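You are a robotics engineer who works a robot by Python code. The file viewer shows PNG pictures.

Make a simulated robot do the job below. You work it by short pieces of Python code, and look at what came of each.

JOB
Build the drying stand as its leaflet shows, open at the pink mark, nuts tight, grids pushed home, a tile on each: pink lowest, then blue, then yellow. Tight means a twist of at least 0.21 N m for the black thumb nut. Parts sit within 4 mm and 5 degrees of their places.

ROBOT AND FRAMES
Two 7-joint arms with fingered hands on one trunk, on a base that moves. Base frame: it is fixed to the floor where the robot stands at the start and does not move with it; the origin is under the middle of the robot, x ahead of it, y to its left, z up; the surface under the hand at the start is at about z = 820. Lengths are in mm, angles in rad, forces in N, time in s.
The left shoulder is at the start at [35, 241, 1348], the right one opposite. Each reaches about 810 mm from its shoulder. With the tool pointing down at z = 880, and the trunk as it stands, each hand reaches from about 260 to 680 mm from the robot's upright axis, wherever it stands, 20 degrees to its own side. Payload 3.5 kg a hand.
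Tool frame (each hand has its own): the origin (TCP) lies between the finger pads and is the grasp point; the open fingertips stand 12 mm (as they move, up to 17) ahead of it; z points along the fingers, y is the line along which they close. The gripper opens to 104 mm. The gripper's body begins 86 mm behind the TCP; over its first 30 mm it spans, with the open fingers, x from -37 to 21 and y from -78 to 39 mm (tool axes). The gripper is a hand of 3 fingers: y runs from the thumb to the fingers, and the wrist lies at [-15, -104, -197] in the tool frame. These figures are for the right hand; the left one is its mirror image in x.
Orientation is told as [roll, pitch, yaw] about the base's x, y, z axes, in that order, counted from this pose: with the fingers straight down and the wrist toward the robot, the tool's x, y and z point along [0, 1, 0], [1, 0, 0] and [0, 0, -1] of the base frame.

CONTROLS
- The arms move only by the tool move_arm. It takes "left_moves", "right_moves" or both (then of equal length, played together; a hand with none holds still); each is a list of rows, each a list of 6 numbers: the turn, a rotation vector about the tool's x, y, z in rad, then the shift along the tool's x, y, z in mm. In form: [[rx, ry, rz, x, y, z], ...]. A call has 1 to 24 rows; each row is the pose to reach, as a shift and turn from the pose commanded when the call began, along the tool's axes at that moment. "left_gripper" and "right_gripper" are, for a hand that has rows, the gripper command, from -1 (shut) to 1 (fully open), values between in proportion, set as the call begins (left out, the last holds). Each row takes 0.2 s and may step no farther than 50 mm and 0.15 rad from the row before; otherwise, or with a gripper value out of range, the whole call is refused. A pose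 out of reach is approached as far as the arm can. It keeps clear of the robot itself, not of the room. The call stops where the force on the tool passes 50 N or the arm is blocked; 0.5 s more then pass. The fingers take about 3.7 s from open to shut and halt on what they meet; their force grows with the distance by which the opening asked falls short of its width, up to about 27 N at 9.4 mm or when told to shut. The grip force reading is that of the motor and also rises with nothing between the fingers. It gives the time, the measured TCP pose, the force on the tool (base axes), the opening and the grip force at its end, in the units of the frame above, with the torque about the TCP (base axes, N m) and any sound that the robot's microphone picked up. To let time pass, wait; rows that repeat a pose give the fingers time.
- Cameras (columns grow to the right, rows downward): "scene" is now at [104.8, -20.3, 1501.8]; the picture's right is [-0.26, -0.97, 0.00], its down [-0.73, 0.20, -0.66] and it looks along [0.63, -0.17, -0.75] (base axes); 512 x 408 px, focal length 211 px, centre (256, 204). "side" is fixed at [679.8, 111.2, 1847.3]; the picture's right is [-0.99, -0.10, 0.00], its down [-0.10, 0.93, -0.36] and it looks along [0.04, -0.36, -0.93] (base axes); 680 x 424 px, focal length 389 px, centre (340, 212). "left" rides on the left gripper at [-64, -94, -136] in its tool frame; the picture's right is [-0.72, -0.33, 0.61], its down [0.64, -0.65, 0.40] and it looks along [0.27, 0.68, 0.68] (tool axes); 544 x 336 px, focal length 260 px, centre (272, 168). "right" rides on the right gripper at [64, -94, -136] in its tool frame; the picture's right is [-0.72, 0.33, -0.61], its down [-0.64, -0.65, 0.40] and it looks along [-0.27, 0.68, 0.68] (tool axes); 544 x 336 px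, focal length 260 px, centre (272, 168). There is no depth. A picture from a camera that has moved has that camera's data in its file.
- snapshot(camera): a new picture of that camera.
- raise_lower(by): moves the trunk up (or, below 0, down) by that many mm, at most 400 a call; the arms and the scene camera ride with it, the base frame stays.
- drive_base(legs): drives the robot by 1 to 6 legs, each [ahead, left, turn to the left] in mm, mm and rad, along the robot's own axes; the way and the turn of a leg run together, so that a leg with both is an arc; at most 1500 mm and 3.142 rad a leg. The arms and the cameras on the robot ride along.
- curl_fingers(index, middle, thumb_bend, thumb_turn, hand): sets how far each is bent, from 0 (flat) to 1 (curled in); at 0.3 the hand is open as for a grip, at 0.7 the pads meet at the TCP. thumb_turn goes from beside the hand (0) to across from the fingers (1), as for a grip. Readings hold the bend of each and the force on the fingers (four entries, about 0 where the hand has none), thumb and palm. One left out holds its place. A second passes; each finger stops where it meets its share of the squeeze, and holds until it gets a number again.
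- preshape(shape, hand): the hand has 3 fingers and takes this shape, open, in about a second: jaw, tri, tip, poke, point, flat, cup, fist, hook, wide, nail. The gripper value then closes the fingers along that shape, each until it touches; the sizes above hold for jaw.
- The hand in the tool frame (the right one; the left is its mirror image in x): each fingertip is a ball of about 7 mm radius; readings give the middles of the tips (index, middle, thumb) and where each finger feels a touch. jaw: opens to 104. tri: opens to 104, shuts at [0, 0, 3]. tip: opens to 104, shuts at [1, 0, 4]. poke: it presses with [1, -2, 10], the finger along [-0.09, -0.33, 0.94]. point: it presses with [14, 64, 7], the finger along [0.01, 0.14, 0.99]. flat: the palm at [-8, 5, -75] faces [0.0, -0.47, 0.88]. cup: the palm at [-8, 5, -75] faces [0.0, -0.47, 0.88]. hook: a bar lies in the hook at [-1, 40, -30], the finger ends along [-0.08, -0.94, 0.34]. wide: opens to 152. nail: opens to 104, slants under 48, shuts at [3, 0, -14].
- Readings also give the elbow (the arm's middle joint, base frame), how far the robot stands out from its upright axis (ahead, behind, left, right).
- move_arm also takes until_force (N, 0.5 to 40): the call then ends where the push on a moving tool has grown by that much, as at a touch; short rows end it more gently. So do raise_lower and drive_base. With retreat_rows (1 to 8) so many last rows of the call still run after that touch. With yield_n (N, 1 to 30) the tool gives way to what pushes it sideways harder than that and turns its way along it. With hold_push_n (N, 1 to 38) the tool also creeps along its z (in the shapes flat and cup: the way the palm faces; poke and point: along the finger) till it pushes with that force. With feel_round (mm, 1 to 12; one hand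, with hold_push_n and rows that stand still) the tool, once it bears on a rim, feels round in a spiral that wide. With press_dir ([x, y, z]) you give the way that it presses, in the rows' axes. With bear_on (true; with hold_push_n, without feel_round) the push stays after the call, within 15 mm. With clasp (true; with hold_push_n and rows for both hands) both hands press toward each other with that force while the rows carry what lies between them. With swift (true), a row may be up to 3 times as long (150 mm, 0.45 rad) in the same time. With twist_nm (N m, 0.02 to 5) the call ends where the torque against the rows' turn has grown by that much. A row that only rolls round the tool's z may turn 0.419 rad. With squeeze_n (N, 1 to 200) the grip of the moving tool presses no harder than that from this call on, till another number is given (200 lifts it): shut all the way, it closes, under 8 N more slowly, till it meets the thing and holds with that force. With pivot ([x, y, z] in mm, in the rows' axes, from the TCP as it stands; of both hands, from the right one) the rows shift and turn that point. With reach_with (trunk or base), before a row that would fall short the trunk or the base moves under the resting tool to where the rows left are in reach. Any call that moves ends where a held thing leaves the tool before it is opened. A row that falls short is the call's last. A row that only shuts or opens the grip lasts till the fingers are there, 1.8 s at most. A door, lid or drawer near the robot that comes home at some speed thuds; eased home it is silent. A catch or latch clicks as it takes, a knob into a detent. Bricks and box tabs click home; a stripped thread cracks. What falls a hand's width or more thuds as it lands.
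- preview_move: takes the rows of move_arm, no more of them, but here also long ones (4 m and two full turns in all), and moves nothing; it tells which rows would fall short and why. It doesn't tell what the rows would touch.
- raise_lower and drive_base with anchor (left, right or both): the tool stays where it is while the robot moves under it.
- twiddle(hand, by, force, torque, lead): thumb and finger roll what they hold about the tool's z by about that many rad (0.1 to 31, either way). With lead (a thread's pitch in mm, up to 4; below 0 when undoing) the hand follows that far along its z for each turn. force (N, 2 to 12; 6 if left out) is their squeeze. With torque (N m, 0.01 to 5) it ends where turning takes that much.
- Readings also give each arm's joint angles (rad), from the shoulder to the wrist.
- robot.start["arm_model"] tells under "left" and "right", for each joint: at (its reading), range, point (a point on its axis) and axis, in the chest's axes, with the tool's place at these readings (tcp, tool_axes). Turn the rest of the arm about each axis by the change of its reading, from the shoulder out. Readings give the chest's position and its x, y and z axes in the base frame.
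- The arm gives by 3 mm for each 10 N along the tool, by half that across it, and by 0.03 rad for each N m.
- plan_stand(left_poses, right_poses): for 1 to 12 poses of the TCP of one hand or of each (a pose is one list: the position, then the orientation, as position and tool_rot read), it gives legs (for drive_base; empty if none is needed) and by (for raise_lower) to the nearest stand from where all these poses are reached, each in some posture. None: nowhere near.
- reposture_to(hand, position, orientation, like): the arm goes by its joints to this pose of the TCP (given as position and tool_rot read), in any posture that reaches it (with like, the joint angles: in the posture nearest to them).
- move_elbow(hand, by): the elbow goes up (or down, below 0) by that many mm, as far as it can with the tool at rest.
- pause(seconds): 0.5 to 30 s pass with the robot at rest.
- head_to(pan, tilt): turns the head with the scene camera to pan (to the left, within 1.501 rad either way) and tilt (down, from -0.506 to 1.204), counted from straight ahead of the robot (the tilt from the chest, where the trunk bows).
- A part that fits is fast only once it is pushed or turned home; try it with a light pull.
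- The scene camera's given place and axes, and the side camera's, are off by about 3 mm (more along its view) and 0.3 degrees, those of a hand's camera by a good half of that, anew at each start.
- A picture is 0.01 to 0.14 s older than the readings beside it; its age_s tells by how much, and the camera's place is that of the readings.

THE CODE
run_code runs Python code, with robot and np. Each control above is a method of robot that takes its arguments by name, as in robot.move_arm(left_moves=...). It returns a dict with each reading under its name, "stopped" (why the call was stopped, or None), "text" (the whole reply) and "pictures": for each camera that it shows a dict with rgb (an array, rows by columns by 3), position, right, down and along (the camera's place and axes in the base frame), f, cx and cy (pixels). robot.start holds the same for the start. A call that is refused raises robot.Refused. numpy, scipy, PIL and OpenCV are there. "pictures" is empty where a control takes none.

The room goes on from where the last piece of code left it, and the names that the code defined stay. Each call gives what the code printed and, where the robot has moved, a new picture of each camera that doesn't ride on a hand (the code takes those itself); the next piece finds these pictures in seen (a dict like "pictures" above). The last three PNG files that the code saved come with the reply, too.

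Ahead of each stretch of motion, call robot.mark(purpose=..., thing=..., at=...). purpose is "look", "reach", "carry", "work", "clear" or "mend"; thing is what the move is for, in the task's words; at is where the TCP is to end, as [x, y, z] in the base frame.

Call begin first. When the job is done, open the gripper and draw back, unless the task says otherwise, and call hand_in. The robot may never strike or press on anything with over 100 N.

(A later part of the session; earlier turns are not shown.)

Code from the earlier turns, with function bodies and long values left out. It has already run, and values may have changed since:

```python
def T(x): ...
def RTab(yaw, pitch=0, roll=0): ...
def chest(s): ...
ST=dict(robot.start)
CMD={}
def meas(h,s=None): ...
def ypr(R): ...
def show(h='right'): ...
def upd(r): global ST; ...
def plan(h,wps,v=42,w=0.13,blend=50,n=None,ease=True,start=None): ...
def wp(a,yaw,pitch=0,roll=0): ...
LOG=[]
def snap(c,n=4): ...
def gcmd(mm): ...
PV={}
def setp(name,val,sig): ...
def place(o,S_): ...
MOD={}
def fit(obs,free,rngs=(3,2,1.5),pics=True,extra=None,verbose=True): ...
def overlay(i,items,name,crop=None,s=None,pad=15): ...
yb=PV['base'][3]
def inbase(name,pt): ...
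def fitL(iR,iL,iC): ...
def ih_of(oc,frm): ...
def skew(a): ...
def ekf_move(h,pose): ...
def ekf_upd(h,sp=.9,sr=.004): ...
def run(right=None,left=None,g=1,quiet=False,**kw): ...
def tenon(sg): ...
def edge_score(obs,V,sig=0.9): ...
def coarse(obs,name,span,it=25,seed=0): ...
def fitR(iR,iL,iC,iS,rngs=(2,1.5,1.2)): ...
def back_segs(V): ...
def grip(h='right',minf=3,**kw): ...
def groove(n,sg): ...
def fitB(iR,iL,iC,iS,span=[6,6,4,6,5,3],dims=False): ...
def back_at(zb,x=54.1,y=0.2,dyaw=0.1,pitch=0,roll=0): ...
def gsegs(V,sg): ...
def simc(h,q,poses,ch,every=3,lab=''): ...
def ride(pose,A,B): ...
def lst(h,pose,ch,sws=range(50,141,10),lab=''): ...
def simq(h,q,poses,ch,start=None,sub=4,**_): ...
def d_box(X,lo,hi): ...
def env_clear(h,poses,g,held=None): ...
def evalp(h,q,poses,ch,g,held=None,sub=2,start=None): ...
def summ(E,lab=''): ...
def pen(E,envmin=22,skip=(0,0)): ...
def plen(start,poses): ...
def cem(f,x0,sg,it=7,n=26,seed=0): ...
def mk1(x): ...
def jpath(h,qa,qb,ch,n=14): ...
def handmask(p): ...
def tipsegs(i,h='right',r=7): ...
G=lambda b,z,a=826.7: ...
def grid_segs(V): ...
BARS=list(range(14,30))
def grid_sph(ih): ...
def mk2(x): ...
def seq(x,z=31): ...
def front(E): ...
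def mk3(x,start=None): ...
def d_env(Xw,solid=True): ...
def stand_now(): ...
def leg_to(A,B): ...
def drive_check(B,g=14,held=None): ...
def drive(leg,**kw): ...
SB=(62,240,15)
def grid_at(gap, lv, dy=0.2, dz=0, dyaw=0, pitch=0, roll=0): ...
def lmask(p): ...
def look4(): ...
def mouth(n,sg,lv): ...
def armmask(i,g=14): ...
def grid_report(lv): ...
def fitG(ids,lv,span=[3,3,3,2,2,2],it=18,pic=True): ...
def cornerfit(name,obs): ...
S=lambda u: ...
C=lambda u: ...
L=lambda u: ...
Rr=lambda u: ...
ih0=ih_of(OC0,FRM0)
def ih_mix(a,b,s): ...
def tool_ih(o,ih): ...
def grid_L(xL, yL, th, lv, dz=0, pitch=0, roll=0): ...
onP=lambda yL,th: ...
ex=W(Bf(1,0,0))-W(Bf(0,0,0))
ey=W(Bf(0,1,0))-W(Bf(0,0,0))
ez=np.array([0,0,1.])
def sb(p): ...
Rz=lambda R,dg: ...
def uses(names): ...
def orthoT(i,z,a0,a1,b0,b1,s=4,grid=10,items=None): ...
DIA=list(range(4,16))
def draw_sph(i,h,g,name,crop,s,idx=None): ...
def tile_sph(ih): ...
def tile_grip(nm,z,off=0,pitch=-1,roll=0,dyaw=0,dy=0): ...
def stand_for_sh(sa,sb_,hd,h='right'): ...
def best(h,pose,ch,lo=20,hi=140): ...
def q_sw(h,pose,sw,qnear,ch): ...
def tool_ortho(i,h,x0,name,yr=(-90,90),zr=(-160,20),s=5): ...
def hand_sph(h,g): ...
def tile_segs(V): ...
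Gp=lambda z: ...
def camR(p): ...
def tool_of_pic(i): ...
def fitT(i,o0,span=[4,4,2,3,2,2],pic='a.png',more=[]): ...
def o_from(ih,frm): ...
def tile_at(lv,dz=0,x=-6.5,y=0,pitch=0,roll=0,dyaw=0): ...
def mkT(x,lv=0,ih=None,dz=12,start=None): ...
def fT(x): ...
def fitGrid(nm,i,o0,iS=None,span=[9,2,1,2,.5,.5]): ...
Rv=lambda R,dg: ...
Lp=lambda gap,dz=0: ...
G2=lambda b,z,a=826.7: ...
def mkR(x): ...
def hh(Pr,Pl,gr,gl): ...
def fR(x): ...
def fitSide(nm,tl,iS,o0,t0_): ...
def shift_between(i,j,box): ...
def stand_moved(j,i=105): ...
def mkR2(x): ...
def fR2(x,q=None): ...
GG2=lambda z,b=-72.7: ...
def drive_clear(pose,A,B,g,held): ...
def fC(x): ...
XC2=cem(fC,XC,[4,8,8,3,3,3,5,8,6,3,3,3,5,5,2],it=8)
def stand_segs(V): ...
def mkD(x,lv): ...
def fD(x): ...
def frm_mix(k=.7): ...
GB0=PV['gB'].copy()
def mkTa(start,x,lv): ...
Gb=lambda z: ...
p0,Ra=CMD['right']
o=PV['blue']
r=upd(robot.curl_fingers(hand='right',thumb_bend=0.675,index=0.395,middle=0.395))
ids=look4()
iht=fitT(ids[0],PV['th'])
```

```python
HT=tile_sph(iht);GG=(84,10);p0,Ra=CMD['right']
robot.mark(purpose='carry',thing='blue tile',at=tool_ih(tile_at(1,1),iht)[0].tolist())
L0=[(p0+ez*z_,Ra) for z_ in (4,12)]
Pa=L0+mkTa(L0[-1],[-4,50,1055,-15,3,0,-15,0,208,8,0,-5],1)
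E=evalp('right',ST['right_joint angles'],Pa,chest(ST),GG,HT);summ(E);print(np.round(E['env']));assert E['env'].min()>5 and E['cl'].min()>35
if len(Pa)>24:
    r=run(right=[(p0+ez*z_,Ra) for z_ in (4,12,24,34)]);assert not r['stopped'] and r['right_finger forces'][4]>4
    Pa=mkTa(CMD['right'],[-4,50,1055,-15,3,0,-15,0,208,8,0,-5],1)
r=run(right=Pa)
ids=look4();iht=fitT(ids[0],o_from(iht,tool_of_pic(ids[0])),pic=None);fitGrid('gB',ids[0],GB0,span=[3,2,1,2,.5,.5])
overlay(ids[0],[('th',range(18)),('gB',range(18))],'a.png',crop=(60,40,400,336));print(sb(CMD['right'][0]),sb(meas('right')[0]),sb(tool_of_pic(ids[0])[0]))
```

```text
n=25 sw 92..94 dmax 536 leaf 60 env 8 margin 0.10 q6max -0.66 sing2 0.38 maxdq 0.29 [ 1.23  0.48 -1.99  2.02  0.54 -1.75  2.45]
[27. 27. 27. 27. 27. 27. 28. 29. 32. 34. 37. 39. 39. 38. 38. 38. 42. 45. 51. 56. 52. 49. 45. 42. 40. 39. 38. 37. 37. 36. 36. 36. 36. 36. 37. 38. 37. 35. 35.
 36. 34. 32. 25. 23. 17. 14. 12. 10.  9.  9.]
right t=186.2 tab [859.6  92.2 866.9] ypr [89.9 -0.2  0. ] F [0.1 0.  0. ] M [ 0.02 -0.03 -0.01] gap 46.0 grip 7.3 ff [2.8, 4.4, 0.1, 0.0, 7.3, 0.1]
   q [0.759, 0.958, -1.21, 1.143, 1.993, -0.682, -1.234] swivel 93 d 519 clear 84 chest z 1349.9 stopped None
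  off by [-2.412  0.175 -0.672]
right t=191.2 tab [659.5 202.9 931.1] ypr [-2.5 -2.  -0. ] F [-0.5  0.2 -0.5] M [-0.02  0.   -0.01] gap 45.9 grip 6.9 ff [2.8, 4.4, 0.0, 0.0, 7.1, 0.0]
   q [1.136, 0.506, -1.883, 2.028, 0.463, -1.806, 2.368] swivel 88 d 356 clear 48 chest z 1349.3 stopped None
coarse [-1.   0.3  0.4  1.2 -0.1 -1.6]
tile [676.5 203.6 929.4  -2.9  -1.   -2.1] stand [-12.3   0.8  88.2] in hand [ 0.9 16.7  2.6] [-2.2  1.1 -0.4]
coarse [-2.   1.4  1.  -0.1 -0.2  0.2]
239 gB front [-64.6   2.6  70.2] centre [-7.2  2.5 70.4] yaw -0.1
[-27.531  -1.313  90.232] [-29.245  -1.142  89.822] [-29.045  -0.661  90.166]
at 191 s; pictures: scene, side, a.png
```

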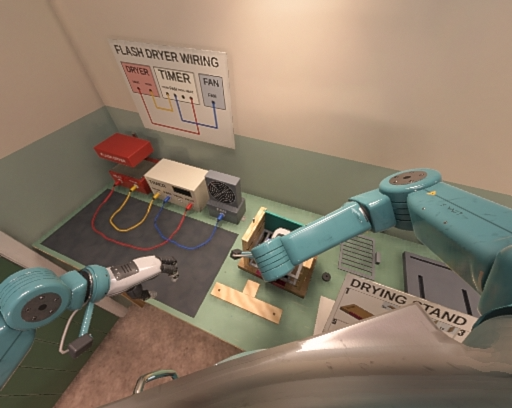

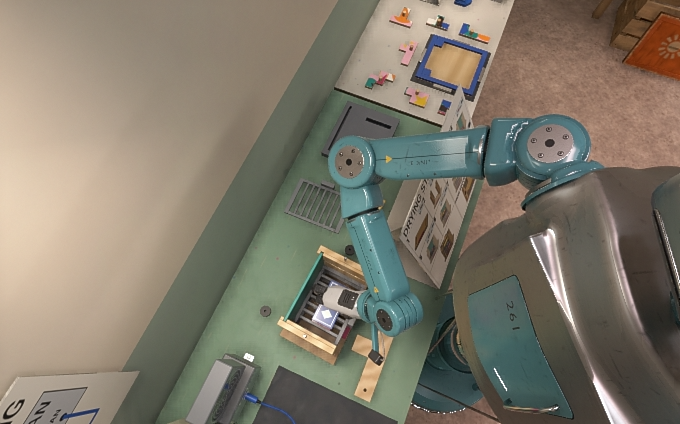

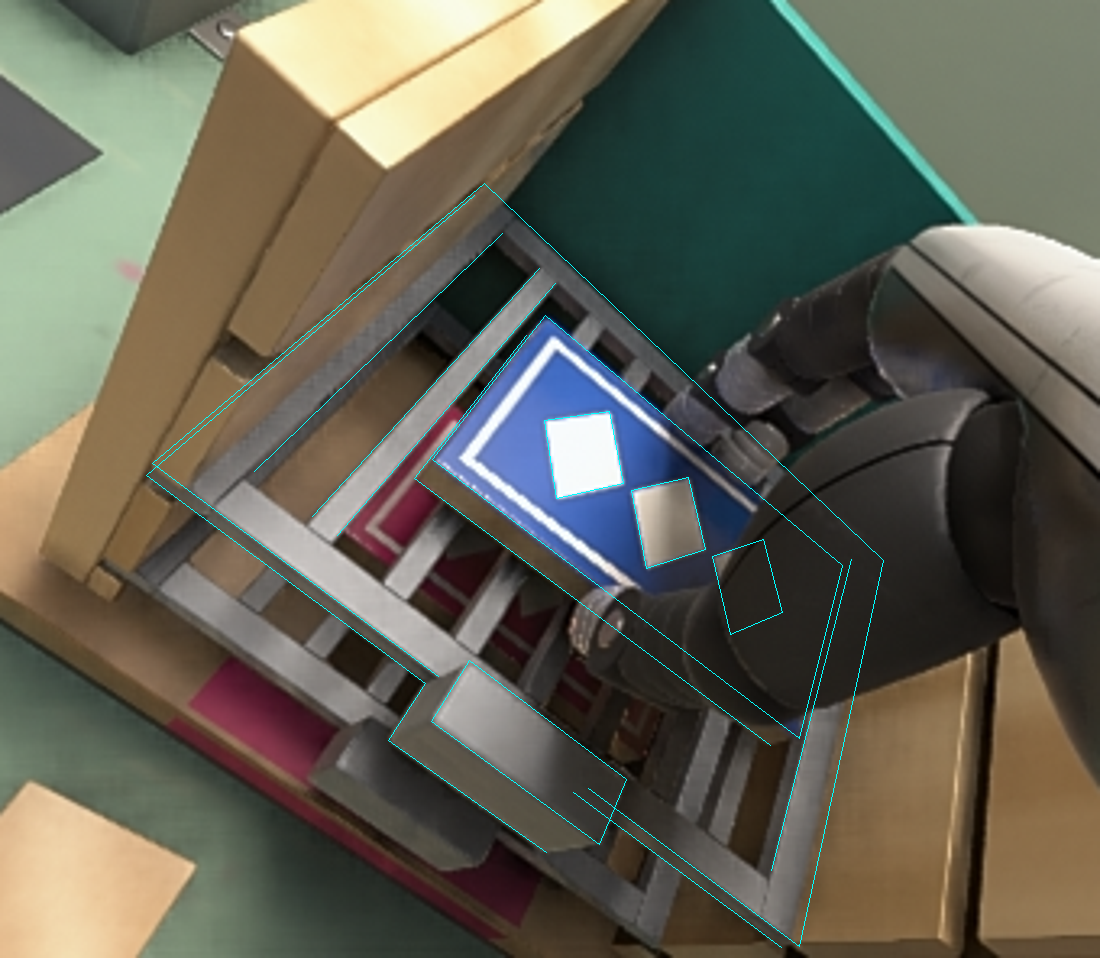

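```python
p0,Ra=CMD['right'];y_=ypr(Ra);Rb=RTab(y_[0]-1.3,y_[1]+1.6,y_[2]+1.7);Rh=RTab(y_[0]-.7,y_[1]+.9,y_[2]+.9)
r=run(right=[(p0+ex*1.6+ey*.4-ez*2,Rh)]+[(p0+ex*3+ey*.7-ez*z_,Rb) for z_ in (4.5,6.5,8)],g=0,until_force=2)
i=snap('right');handmask(i);i=i['id'];iht=fitT(i,o_from(iht,tool_of_pic(i)),pic=None,span=None);fitGrid('gB',i,GB0,span=[3,2,1,2,.5,.5])
print(inbase('th',[0,0,0])-inbase('gB',[57.4,0,0]),r.get('right_touch'))
```

```text
right t=192.4 tab [663.  202.6 923.6] ypr [-4.1 -0.1  1.5] F [0.5 0.3 1.1] M [-0.01 -0.03  0.  ] gap 45.9 grip 7.5 ff [2.7, 4.5, 0.0, 0.0, 7.3, 0.1]
   q [1.119, 0.532, -1.864, 2.011, 0.463, -1.754, 2.379] swivel 88 d 360 clear 44 chest z 1349.3 stopped None
tile [680.6 202.5 919.7  -4.4   0.7   0.4] stand [-8.2  0.  78.5] in hand [ 0.8 17.   2.9] [-1.1  0.8 -0.3]
coarse [-1.8  1.1  0.8 -0.2 -0.3 -0.1]
243 gB front [-64.3   2.4  69.8] centre [-6.9  2.3 70. ] yaw -0.1
[-1.294 -2.229  8.497] [[5.8, 43.5, 3.6], [-9.3, 42.2, 4.1], [1.3, -6.9, 3.1]]
at 192 s; pictures: scene, side
```

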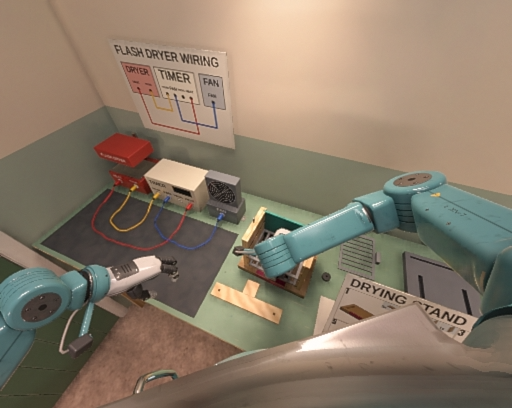

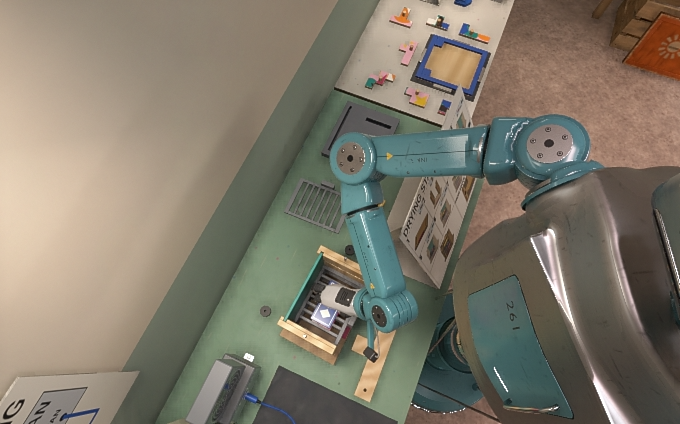

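```python
robot.mark(purpose='clear',thing='blue tile',at=(CMD['right'][0]+ez*20).tolist())
r=upd(robot.curl_fingers(hand='right',index=0.365,middle=0.365,thumb_bend=0.635));show();print(r['right_fingertips'],r['right_bend'],r.get('right_touch'))
ids=look4();ihx=fitT(ids[0],PV['th'],pic=None);fitGrid('gB',ids[0],GB0,span=[8,2,1,2,.5,.5])
print(inbase('th',[0,0,0])-inbase('gB',[57.4,0,0]));print([np.round(ihx[1].T@(np.array(tp)-ihx[0]),1).tolist() for tp in ST['right_fingertips']])
overlay(ids[0],[('th',range(18)),('gB',range(18))],'a.png',crop=(60,40,400,336))
```

```text
right t=193.7 tab [662.9 202.4 922.8] ypr [-4.1 -0.   1.4] F [ 0.4  0.4 -0.3] M [-0.02 -0.01  0.  ] gap 53.8 grip 0.0 ff [0.0, 0.0, 0.0, 0.0, 0.0, 0.0]
   q [1.117, 0.531, -1.866, 2.009, 0.461, -1.754, 2.379] swivel 88 d 360 clear 43 chest z 1349.3 stopped None
[[6.5, 50.9, 3.8], [-11.3, 51.3, 3.6], [0.7, -17.5, 2.9]] [0.36, 0.36, 0.63, 1.0] None
coarse [-0.3 -0.7 -0.4  1.9 -1.7  1. ]
tile [680.4 201.7 919.3  -3.3   0.3   0.2] stand [-8.3 -0.8 78.1] in hand [-0.1 16.9  2.8] [-1.2  0.3  0.8]
coarse [-1.5  0.9  0.4 -0.1  0.3 -0. ]
244 gB front [-64.1   2.3  69.7] centre [-6.7  2.2 70. ] yaw -0.1
[-1.534 -3.072  8.129]
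[[34.1, 6.1, -0.7], [34.2, -11.7, -0.9], [-34.4, 1.3, -0.3]]
at 194 s; pictures: scene, side, a.png
```

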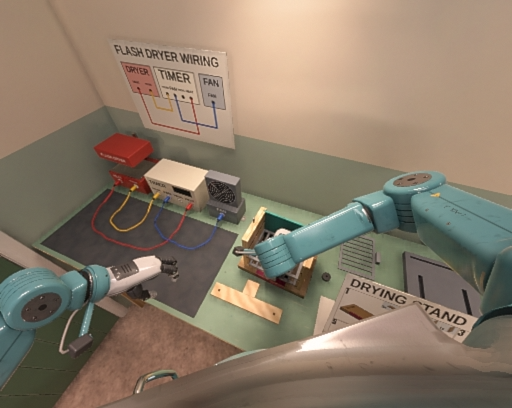

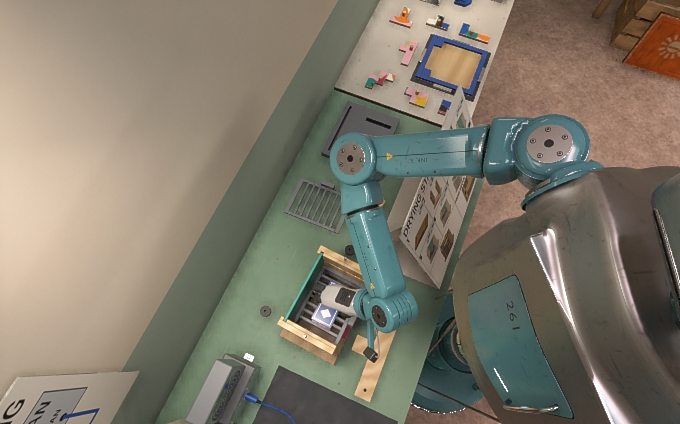

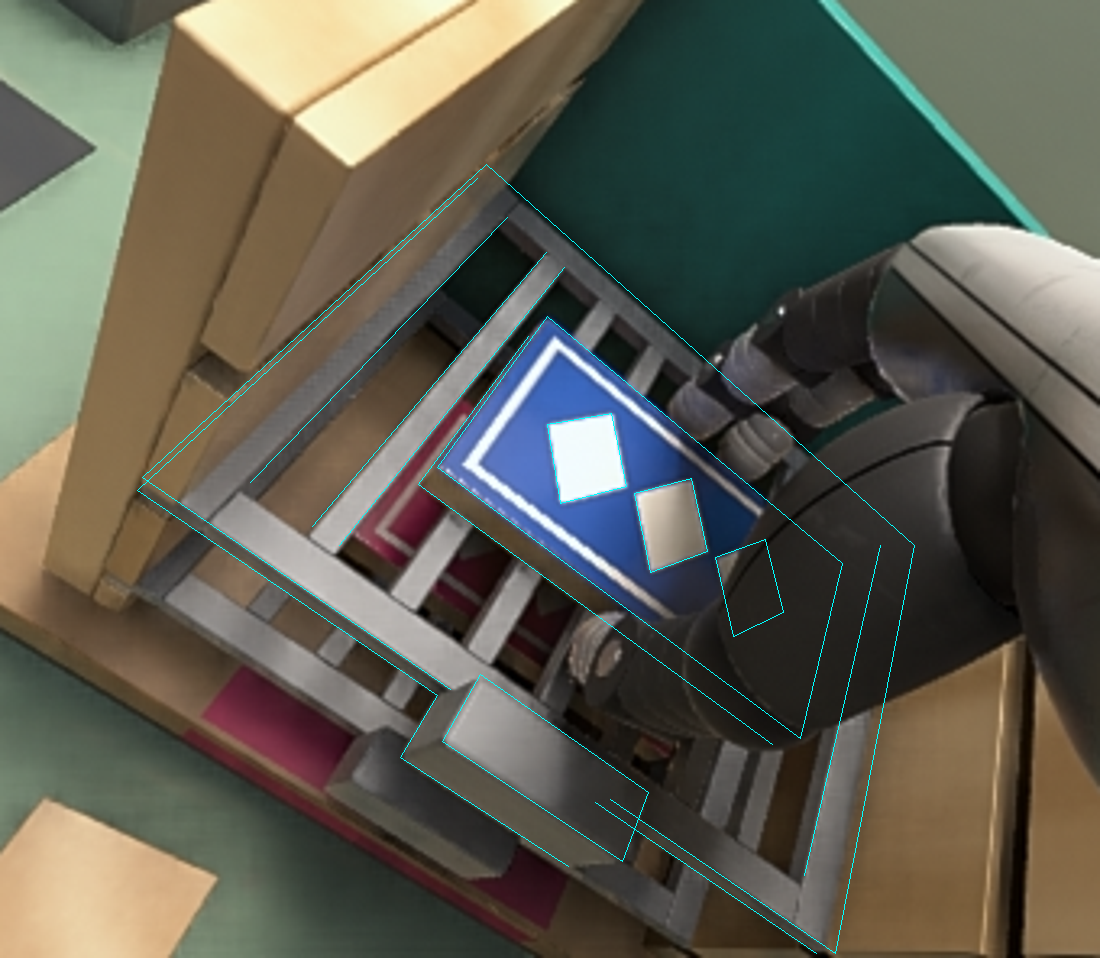

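```python
armmask(ids[3])
setp('blue',tile_at(1)[:4],[5,5,.3,3]);setp('gB',list(GB0[:2])+[841.23+66.5+2.3]+list(GB0[3:4])+[0,0],[3,3,.3,1,.1,.1])
LOG[ids[3]]['mask']=None
fit([(ids[0],'blue',[1,2,16]+DIA),(ids[3],'blue',DIA[:4]),(ids[0],'gB',[1,12,14,16,17,5,6,7]),(226,'gB',[0,1]+BARS),(ids[0],'sLf',[4,5])],['blue','gB'],rngs=(3,2,1.2,1))
print(inbase('blue',[0,0,0]),inbase('gB',[57.4,0,0]),PV['blue'][3]-yb)
overlay(ids[3],[('blue',range(16)),('gB',range(9))],'b.png')
```

```text
blue [681.19, 200.67, 919.93, -3.3] +-[0.27, 0.15, 0.26, 0.23]
gB [626.31, 207.76, 910.07, -4.26, -0.02, 0.01] +-[0.22, 0.14, 0.27, 0.11, 0.1, 0.1]
pic244 [0.9342, -0.0781, 0.6982, 0.0005, 0.0017, -0.0011] 
rms [(244, 'blue', 0.12), (247, 'blue', 0.08), (244, 'gB', 0.21), (226, 'gB', 0.13), (244, 'sLf', 0.17)]
[-7.437 -1.777 78.704] [-5.295  1.222 68.864] 0.95777274982854
at 194 s; pictures: b.png
```

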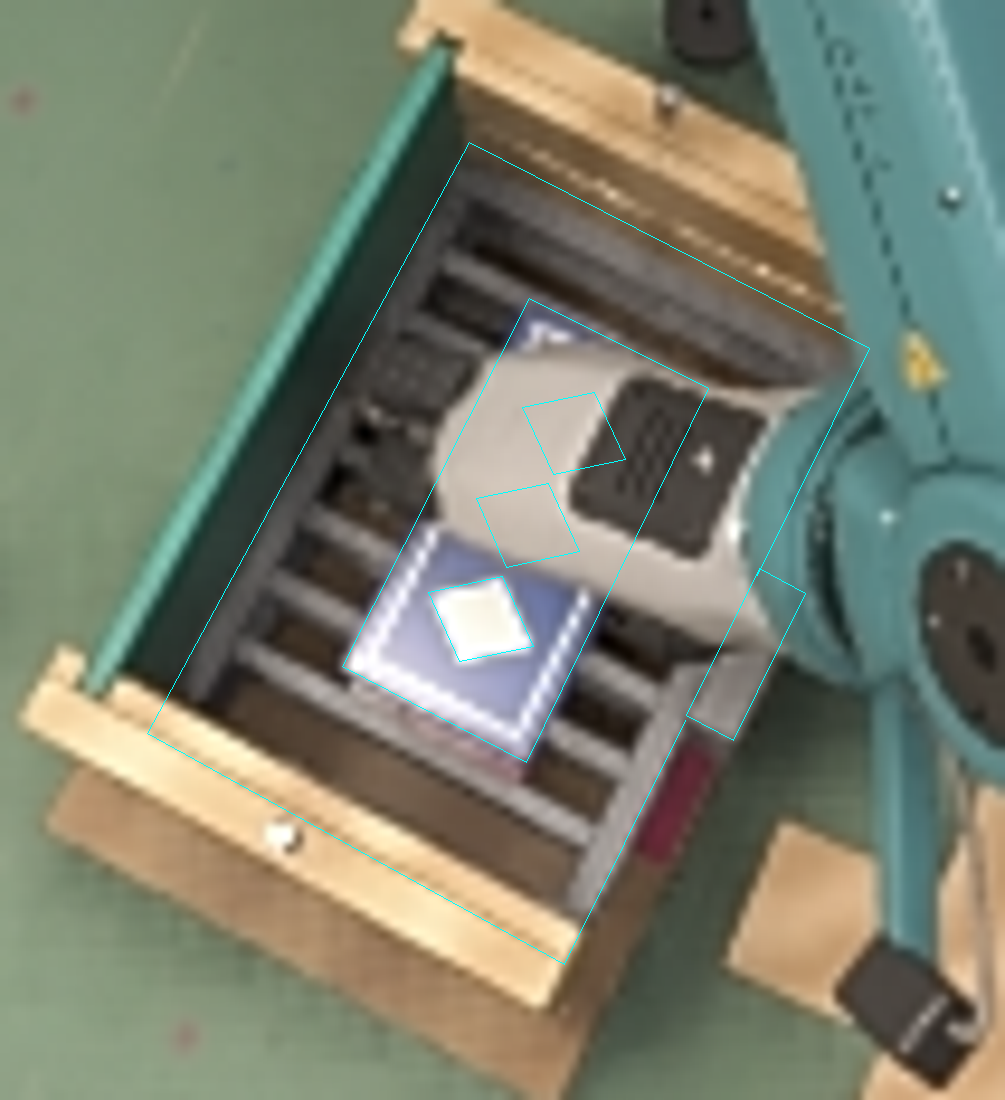

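```python
p0,Ra=CMD['right']
robot.mark(purpose='carry',thing='blue tile',at=(p0+ex*1.2+ey*2.6).tolist())
r=upd(robot.curl_fingers(hand='right',index=0.385,middle=0.385,thumb_bend=0.66));show();print(r['right_fingertips'],r['right_bend'])
i=snap('right');handmask(i);i=i['id'];fitT(i,PV['th'],pic=None,span=None);fitGrid('gB',i,GB0,span=[3,2,1,2,.5,.5]);e0=inbase('th',[0,0,0])-inbase('gB',[57.4,0,0]);print(e0)
dx,dy=-.3-e0[0],-.4-e0[1]
r=run(right=[(p0+(ex*dx+ey*dy)*k+ez*.4,Ra) for k in (.6,1.1)],g=0)
i=snap('right');handmask(i);i=i['id'];fitT(i,PV['th']+[dx,dy,0,0,0,0],pic=None);fitGrid('gB',i,GB0,span=[3,2,1,2,.5,.5]);print(inbase('th',[0,0,0])-inbase('gB',[57.4,0,0]))
```

```text
right t=194.8 tab [663.  202.3 922.8] ypr [-4.1 -0.1  1.4] F [ 0.7 -0.3  1.9] M [ 0.01 -0.02  0.  ] gap 46.6 grip 3.6 ff [2.1, 2.1, 0.0, 0.0, 3.8, 0.0]
   q [1.117, 0.531, -1.866, 2.009, 0.461, -1.754, 2.379] swivel 88 d 360 clear 43 chest z 1349.3 stopped None
[[5.3, 48.9, 3.9], [-11.5, 48.5, 4.1], [0.7, -12.3, 3.2]] [0.38, 0.38, 0.66, 1.0]
tile [681.1 202.5 920.3  -4.4   0.9   0.5] stand [-7.7  0.1 79.1] in hand [ 0.8 17.3  2. ] [-0.9  1.  -0.3]
coarse [-1.7  1.1  0.9 -0.2 -0.3 -0.1]
248 gB front [-64.2   2.4  69.9] centre [-6.8  2.3 70.3] yaw -0.1
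[-0.878 -2.201  8.811]
right t=195.5 tab [665.6 204.2 923.7] ypr [-4.1 -0.   1.4] F [ 0.6  0.9 -0.2] M [ 0.04  0.01 -0.04] gap 46.7 grip 3.6 ff [1.7, 2.0, 0.1, 0.2, 3.7, 0.0]
   q [1.121, 0.531, -1.861, 2.004, 0.466, -1.751, 2.372] swivel 88 d 361 clear 44 chest z 1348.1 stopped None
coarse [-0.1  0.1  1.5 -0.2 -0.7  0.3]
tile [681.3 204.4 922.2  -4.7   1.4   0.5] stand [-7.6  2.  81. ] in hand [ 0.7 16.1  2.5] [-1.   1.3 -0.7]
coarse [-1.3  0.6  0.9  0.1 -0.5  0.2]
249 gB front [-64.1   2.1  70.4] centre [-6.7  2.1 70.6] yaw -0.0
[-0.896 -0.172 10.385]
at 195 s; pictures: scene, side
```

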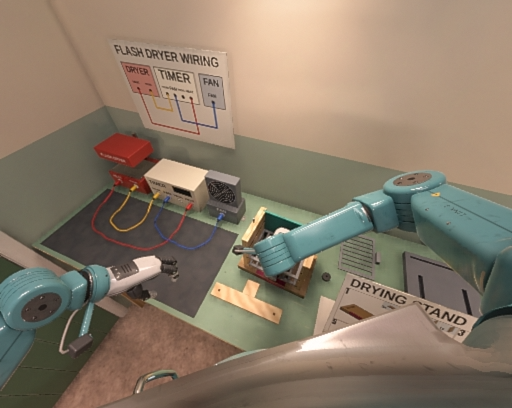

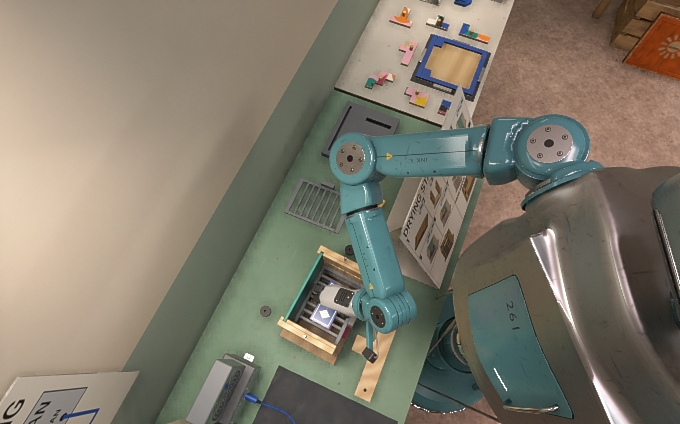

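```python
p0,Ra=CMD['right'];up1=(p0-ex*1.5+ez*16,Ra)
robot.mark(purpose='clear',thing='blue tile',at=up1[0].tolist())
r=upd(robot.curl_fingers(hand='right',index=0.365,middle=0.365,thumb_bend=0.63));show();print(r['right_fingertips'],r['right_bend'],r.get('right_touch'))
assert max(r['right_finger forces'])<.8
r=run(right=[(p0+ez*4,Ra),(p0-ex*.7+ez*11,Ra),up1],g=0)
i=snap('right');handmask(i);i=i['id'];fitT(i,PV['th'],pic=None);fitGrid('gB',i,GB0,span=[6,2,1,2,.5,.5]);print(inbase('th',[0,0,0])-inbase('gB',[57.4,0,0]))
setp('g3f',[828,-104.6,825.8,90.5],[3,3,.3,2]);MOD['g3f']=lambda V:place(V['g3f'],grid_segs(V))
fit([(222,'g3f',[0,1,2,3,4,5]+BARS),(191,'g3f',[1,2,5,6,7])],['g3f'],rngs=(2,1.2,1))
o=PV['g3f'];G3=lambda z:wp([o[0]-.8,o[1]-5.3,z],o[3],-10)
def mkR3(x): return plan('right',[(p0-ex*10+ez*70,Ra),wp([x[0],x[1],x[2]],x[3],x[4],x[5]),wp(x[6:9],x[9],x[10],x[11]),wp(x[12:15],x[15],x[16],x[17]),G3(885),G3(858)],blend=[25,40,60,50,20],v=40,w=.12)
def fR3(x):
    B=mkR3(x);E=evalp('right',ST['right_joint angles'],B+[G3(837)],chest(ST),(70,40))
    zmin=min(T(p[0])[2] for p in B[6:-3])
    return pen(E,25,(5,0))+plen(CMD['right'],B)+60*max(0,E['q'][:,1].max()-1.36)+.3*max(0,40-E['cl'].min())+.5*max(0,882-zmin)
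XR3=cem(fR3,[668,203,1048,15,0,0, 825,140,1045,58,8,6, 853,-25,897,77,-4,9],[6,8,6,5,4,4, 12,15,8,6,4,4, 8,15,8,5,4,4],it=9)
B_=mkR3(XR3);E=evalp('right',ST['right_joint angles'],B_+[G3(837)],chest(ST),(70,40));summ(E);print(np.round(E['q'],2),np.round(E['env']),np.round(E['sw']))
```

```text
right t=196.7 tab [665.7 204.3 923.8] ypr [-4.1 -0.1  1.5] F [ 0.4  0.3 -0.7] M [ 0.03 -0.02 -0.02] gap 53.4 grip 0.0 ff [0.0, 0.0, 0.0, 0.0, 0.0, 0.0]
   q [1.121, 0.531, -1.861, 2.004, 0.464, -1.751, 2.372] swivel 88 d 361 clear 44 chest z 1348.2 stopped None
[[5.4, 51.2, 4.2], [-11.0, 51.6, 3.4], [1.2, -17.0, 3.1]] [0.36, 0.36, 0.63, 1.0] None
right t=197.6 tab [664.7 205.2 939.9] ypr [-4.1 -0.1  1.5] F [ 1.   0.9 -0.6] M [-0.01 -0.01  0.03] gap 52.9 grip 0.0 ff [0.1, 0.0, 0.0, 0.0, 0.1, 0.0]
   q [1.14, 0.539, -1.836, 2.044, 0.49, -1.787, 2.363] swivel 87 d 352 clear 54 chest z 1348.2 stopped None
coarse [-0.2  0.6 -1.5  0.9 -1.9  0.3]
tile [681.4 204.8 920.5  -3.9   0.6   0.3] stand [-7.5  2.3 79.3] in hand [-0.8 16.  19.1] [-1.1  0.5  0.1]
coarse [-1.1  1.4  1.   0.1 -0.4  0.2]
250 gB front [-63.8   2.9  70. ] centre [-6.4  2.8 70.1] yaw -0.0
[-1.141 -0.482  9.248]
g3f [828.58, -104.6, 825.84, 90.54] +-[0.21, 0.32, 0.27, 0.13]
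pic191 [1.1588, 0.8191, 0.5117, -0.0014, 0.0025, -0.001] 
rms [(222, 'g3f', 0.19), (191, 'g3f', 0.1)]
cem 24.9 [ 668.  208. 1057.   18.    9.   -1.  831.  135. 1036.   60.   12.    9.  854.  -48.  880.   78.   -1.   10.]
 n=22 sw 86..113 dmax 552 leaf 56 env 11 margin 0.12 q6max -0.58 sing2 0.26 maxdq 0.34 [ 0.25  1.13 -0.9   0.85  2.7  -1.   -2.13]
[[ 1.17  0.54 -1.81  2.1   0.52 -1.84  2.37]
 [ 1.24  0.57 -1.77  2.2   0.61 -1.89  2.33]
 [ 1.3   0.62 -1.75  2.24  0.67 -1.82  2.21]
 [ 1.36  0.67 -1.72  2.27  0.74 -1.75  2.07]
 [ 1.4   0.73 -1.7   2.28  0.8  -1.66  1.92]
 [ 1.43  0.83 -1.69  2.27  0.83 -1.53  1.75]
 [ 1.44  0.94 -1.7   2.23  0.86 -1.37  1.54]
 [ 1.45  1.03 -1.7   2.16  0.92 -1.2   1.31]
 [ 1.46  1.1  -1.71  2.07  1.02 -1.05  1.06]
 [ 1.47  1.14 -1.71  1.95  1.18 -0.93  0.77]
 [ 1.46  1.17 -1.72  1.82  1.37 -0.84  0.44]
 [ 1.41  1.21 -1.72  1.71  1.56 -0.76  0.1 ]
 [ 1.33  1.25 -1.72  1.65  1.7  -0.68 -0.16]
 [ 1.24  1.29 -1.7   1.59  1.88 -0.61 -0.44]
 [ 1.12  1.3  -1.66  1.49  2.11 -0.58 -0.77]
 [ 0.98  1.3  -1.59  1.36  2.35 -0.61 -1.12]
 [ 0.84  1.27 -1.51  1.22  2.57 -0.69 -1.44]
 [ 0.7   1.28 -1.43  1.13  2.74 -0.77 -1.74]
 [ 0.41  1.31 -1.12  1.12  2.75 -0.85 -1.92]
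 [ 0.2   1.26 -0.88  1.04  2.74 -0.93 -2.08]
 [ 0.22  1.21 -0.89  0.97  2.72 -0.95 -2.1 ]
 [ 0.25  1.13 -0.9   0.85  2.7  -1.   -2.13]] [11. 13. 15. 22. 24. 27. 31. 35. 37. 40. 38. 37. 34. 33. 32. 34. 39. 40. 40. 42. 45. 53. 58. 63. 58. 53. 49. 46. 43. 40. 37. 33. 31. 28. 31. 34. 40. 46. 52.
 57. 57. 57. 57. 57.] [ 86.  87.  88.  89.  90.  91.  93.  94.  95.  96.  97. 100. 102. 106. 110. 113. 116. 120. 119. 117. 116. 114.]
at 198 s; pictures: scene, side
```

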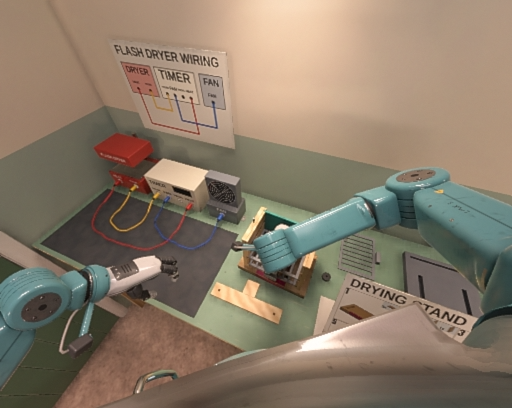

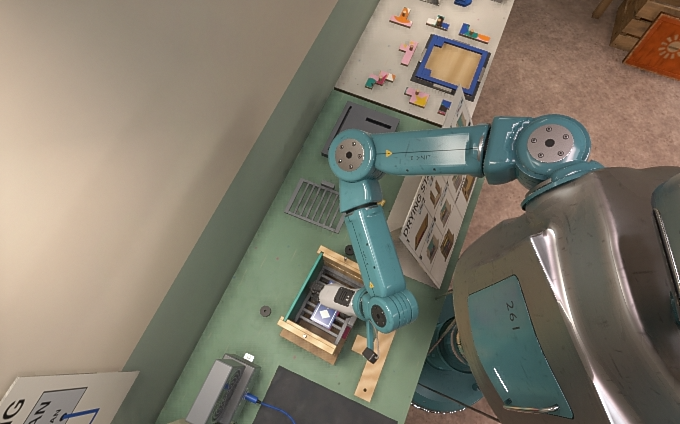

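```python
robot.mark(purpose='reach',thing='third grid',at=G3(837).__getitem__(0).tolist())
r=run(right=B_,right_gripper=gcmd(23))
ids=look4();print(r['right_fingertips'],T(meas('right')[0]-CMD['right'][0]))
setp('gh',list(PV['g3f'])+[0,0],[5,5,.5,3,.3,.3])
ob=[(ids[0],'gh',[0,1,2,3,5,6,7,12]+BARS[:8])]
fit(ob,['gh'],rngs=(3,1.5,1),pics=False)
ih=ih_of(PV['gh'],tool_of_pic(ids[0]));print([np.round(ih[1].T@(np.array(tp)-ih[0]),1).tolist() for tp in ST['right_fingertips']])
overlay(ids[0],[('gh',range(14)),tipsegs(ids[0])],'a.png')
fitSide('gB','blue',ids[3],PV['gB'],tile_at(1)[:4]);overlay(ids[3],[('blue',range(16)),('gB',range(9))],'b.png',pad=25)
```

```text
right t=202.2 tab [ 828.  -109.4  857.7] ypr [ 90.6 -10.1  -0.2] F [0.  1.6 0.6] M [ 0.   -0.01  0.  ] gap 24.7 grip 0.2 ff [0.0, 0.1, 0.0, 0.1, 0.0, 0.1]
   q [0.258, 1.215, -0.958, 0.963, 2.765, -0.948, -2.124] swivel 118 d 541 clear 79 chest z 1349.9 stopped None
[[5.6, 18.0, 3.8], [-10.8, 19.4, 4.0], [-0.5, -19.2, 3.4]] [ 0.097  0.318 -0.162]
gh [826.75, -104.23, 825.3, 90.54, 0.22, 0.03] +-[0.11, 0.31, 0.34, 0.1, 0.14, 0.16]
rms [(251, 'gh', 0.25)]
[[15.2, 5.0, 30.9], [16.6, -11.4, 31.0], [-21.5, -1.2, 24.7]]
coarse [ 0.6  1.  -0.   1.   0.   0.1]
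coarse [-0.   0.9  0.   0.3]
gB front [-63.1   4.3  70. ] yaw 0.3 blue [-6.6  0.9 78.8] yaw 0.1
at 202 s; pictures: scene, side, a.png, b.png
```

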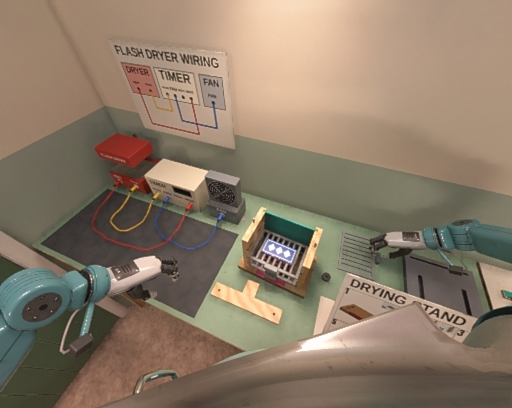

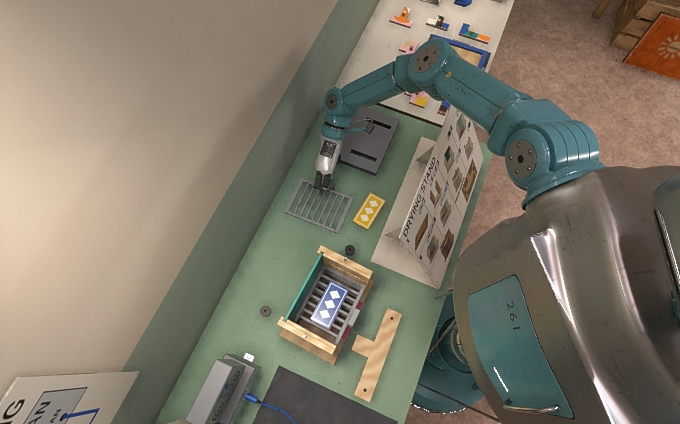

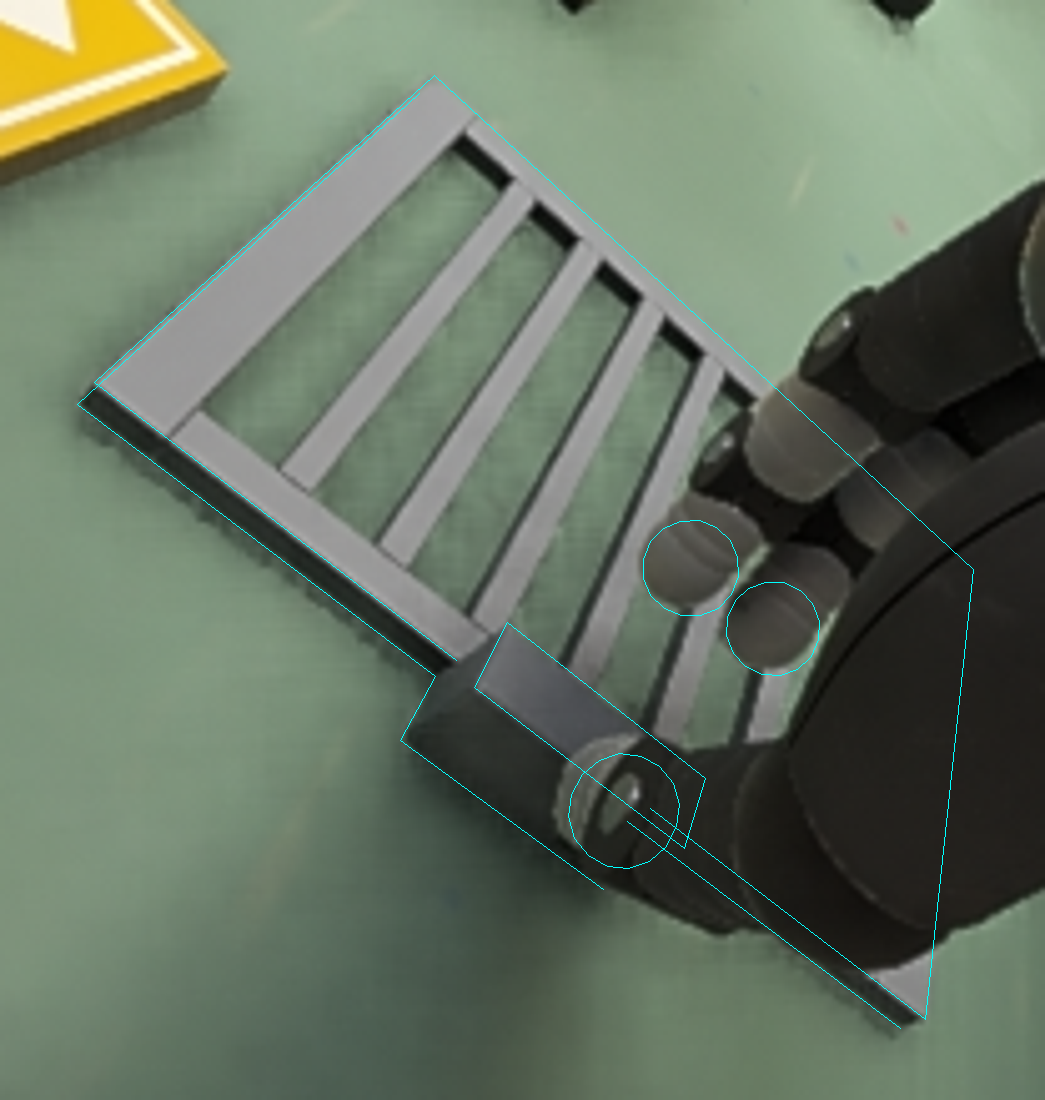

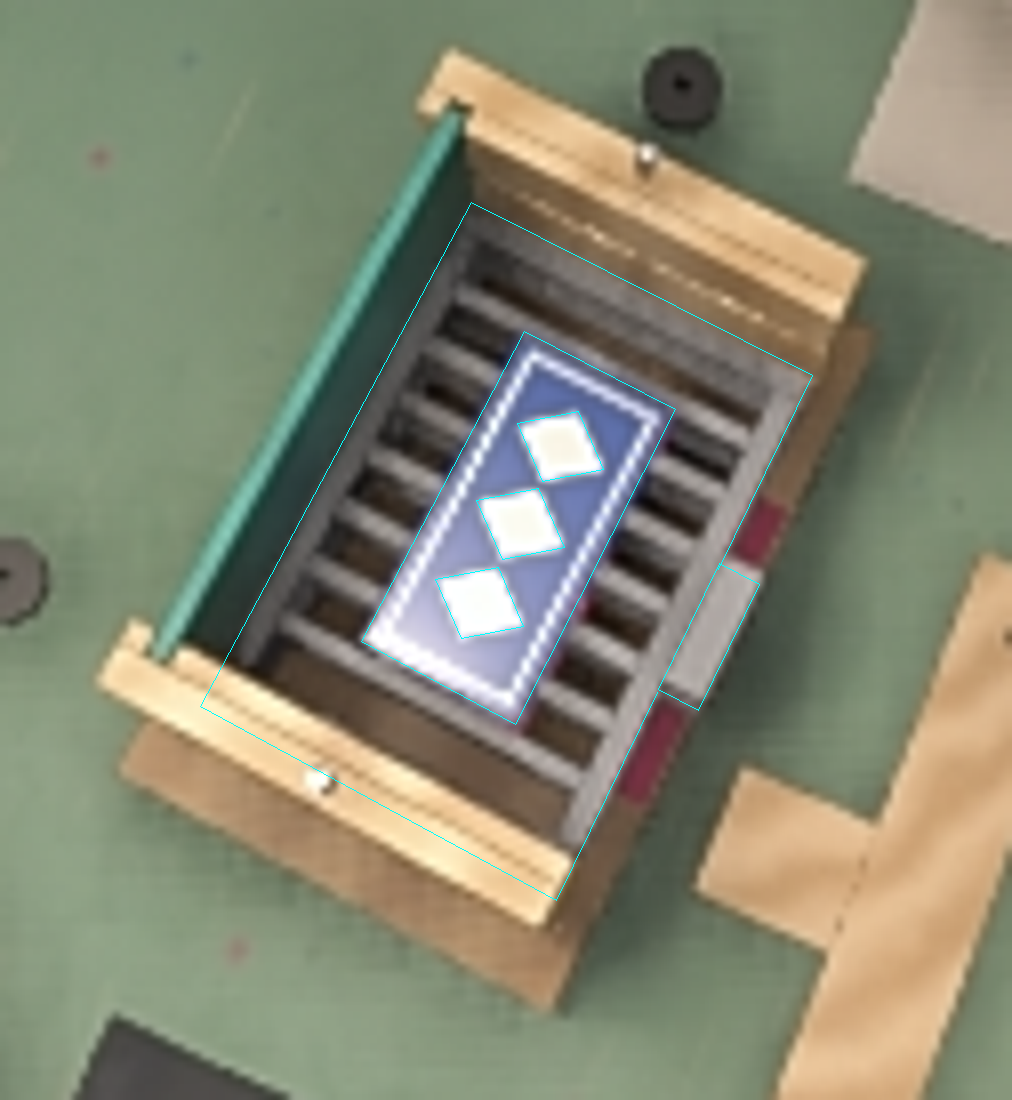

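```python
PV['gB']=GB0.copy()
G3=lambda z:wp([826,-110.3,z],90.8,-10)
r=run(right=[G3(853),G3(848),G3(843),G3(839),G3(836.8)],g=0,until_force=4)
assert not r['stopped']
grip(squeeze_n=20,minf=10)
p0,Ra=CMD['right']
robot.mark(purpose='carry',thing='third grid',at=tool_ih(grid_at(9,2),ih0)[0].tolist())
r=run(right=[(p0+ez*z_,Ra) for z_ in (4,13,28,46,57)])
ids=look4();print(r['right_fingertips'],r.get('right_touch'))
setp('gh',o_from(ih0,tool_of_pic(ids[0])),[5,5,3,3,3,3]);armmask(ids[3])
ob=[(ids[0],'gh',[0,1,2,3,5,6,7,12]+BARS[:8]),(ids[3],'gh',[2,3,4])]
coarse(ob,'gh',[3,3,3,4,4,3],it=20);fit(ob,['gh'],rngs=(1.5,1))
ihg=ih_of(PV['gh'],tool_of_pic(ids[0]));print([np.round(ihg[1].T@(np.array(tp)-ihg[0]),1).tolist() for tp in ST['right_fingertips']]);HG=grid_sph(ihg)
overlay(ids[0],[('gh',range(14))],'a.png')
XC3=cem(fC,XC2,[4,12,12,3,3,3,5,8,6,3,3,3,5,5,2],it=10)
Pp=mk3(XC3);E=evalp('right',ST['right_joint angles'],Pp,chest(ST),14,HG);summ(E);print(np.round(E['env']),drive_clear(Pp[-1],stand_now(),SB,14,HG));print(np.round(E['q'],2))
```

```text
right t=203.6 tab [ 825.5 -111.   836.7] ypr [ 90.6 -10.   -0.1] F [ 0.3  0.8 -0.1] M [0.04 0.   0.05] gap 24.7 grip 0.0 ff [0.0, 0.0, 0.0, 0.1, 0.1, 0.0]
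   q [0.209, 1.122, -0.831, 0.859, 2.655, -0.995, -2.121] swivel 112 d 551 clear 54 chest z 1349.4 stopped None
right t=205.0 tab [ 825.5 -111.5  836.9] ypr [90.6 -9.8 -0.2] F [-0.1 -0.   0.7] M [0.01 0.01 0.  ] gap 9.3 grip 20.3 ff [12.9, 5.8, 0.0, 0.0, 18.2, 0.1]
   q [0.209, 1.124, -0.831, 0.86, 2.653, -0.995, -2.121] swivel 112 d 551 clear 54 chest z 1349.4 stopped None
   tips [[5.7, 8.7, 4.3], [-10.6, 9.6, 3.6], [0.5, -12.8, 2.3]] touch [[5.9, 4.8, 2.8], [-10.8, 4.9, 3.2], [0.0, -7.2, 3.1]]
  off by [-1.924 -0.527 -0.809]
right t=206.6 tab [ 824.1 -110.8  893. ] ypr [90.6 -9.9 -0.2] F [ 0.2 -0.4 -0.2] M [-0.03  0.01  0.01] gap 8.8 grip 20.5 ff [13.0, 6.2, 0.0, 0.0, 19.1, 0.0]
   q [-0.086, 1.269, -0.478, 1.154, 2.559, -0.937, -1.953] swivel 109 d 518 clear 89 chest z 1349.5 stopped None
[[5.2, 8.9, 4.4], [-11.0, 10.3, 3.1], [0.5, -12.8, 2.3]] [[5.7, 5.6, 2.5], [-12.0, 5.1, 3.0], [0.2, -8.3, 2.6]]
coarse [ 3.  -1.9 -0.6 -2.6  0.2 -1.4]
gh [828.06, -105.49, 882.55, 89.61, 0.78, -0.62] +-[0.38, 0.49, 0.66, 0.16, 0.21, 0.2]
pic255 [0.4094, 0.3549, -0.2315, -0.0007, 0.0009, -0.0] 
rms [(255, 'gh', 0.33), (258, 'gh', 0.14)]
[[5.2, 8.8, 6.8], [6.6, -7.4, 8.2], [-16.4, 3.7, 4.8]]
cem 12.1 [ 842.  -37. 1035.  103.  -17.   -1.  831.  170. 1092.   88.   -4.   -2.  783.  201.   79.]
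 n=13 sw 108..72 dmax 513 leaf 97 env 20 margin 0.30 q6max -0.82 sing2 0.15 maxdq 0.25 [ 0.64  1.08 -0.72  1.99  1.22 -0.82 -0.05]
[32. 31. 30. 28. 26. 25. 24. 22. 22. 20. 21. 21. 21. 21. 22. 22. 23. 24. 26. 26. 28. 30. 39. 44. 42. 40.] 34.352267358126284
[[-0.07  1.3  -0.48  1.19  2.55 -0.96 -1.93]
 [-0.04  1.35 -0.46  1.25  2.56 -0.99 -1.89]
 [-0.    1.39 -0.45  1.3   2.56 -1.04 -1.84]
 [ 0.06  1.41 -0.44  1.35  2.53 -1.06 -1.77]
 [ 0.13  1.42 -0.44  1.43  2.46 -1.05 -1.66]
 [ 0.23  1.41 -0.46  1.52  2.35 -1.01 -1.48]
 [ 0.34  1.37 -0.5   1.61  2.17 -0.96 -1.26]
 [ 0.47  1.31 -0.56  1.68  1.97 -0.94 -1.01]
 [ 0.6   1.23 -0.62  1.73  1.77 -0.96 -0.78]
 [ 0.7   1.15 -0.67  1.78  1.6  -0.99 -0.56]
 [ 0.75  1.08 -0.72  1.84  1.44 -0.98 -0.35]
 [ 0.67  1.08 -0.72  1.95  1.28 -0.86 -0.13]
 [ 0.64  1.08 -0.72  1.99  1.22 -0.82 -0.05]]
at 207 s; pictures: scene, side, a.png
```

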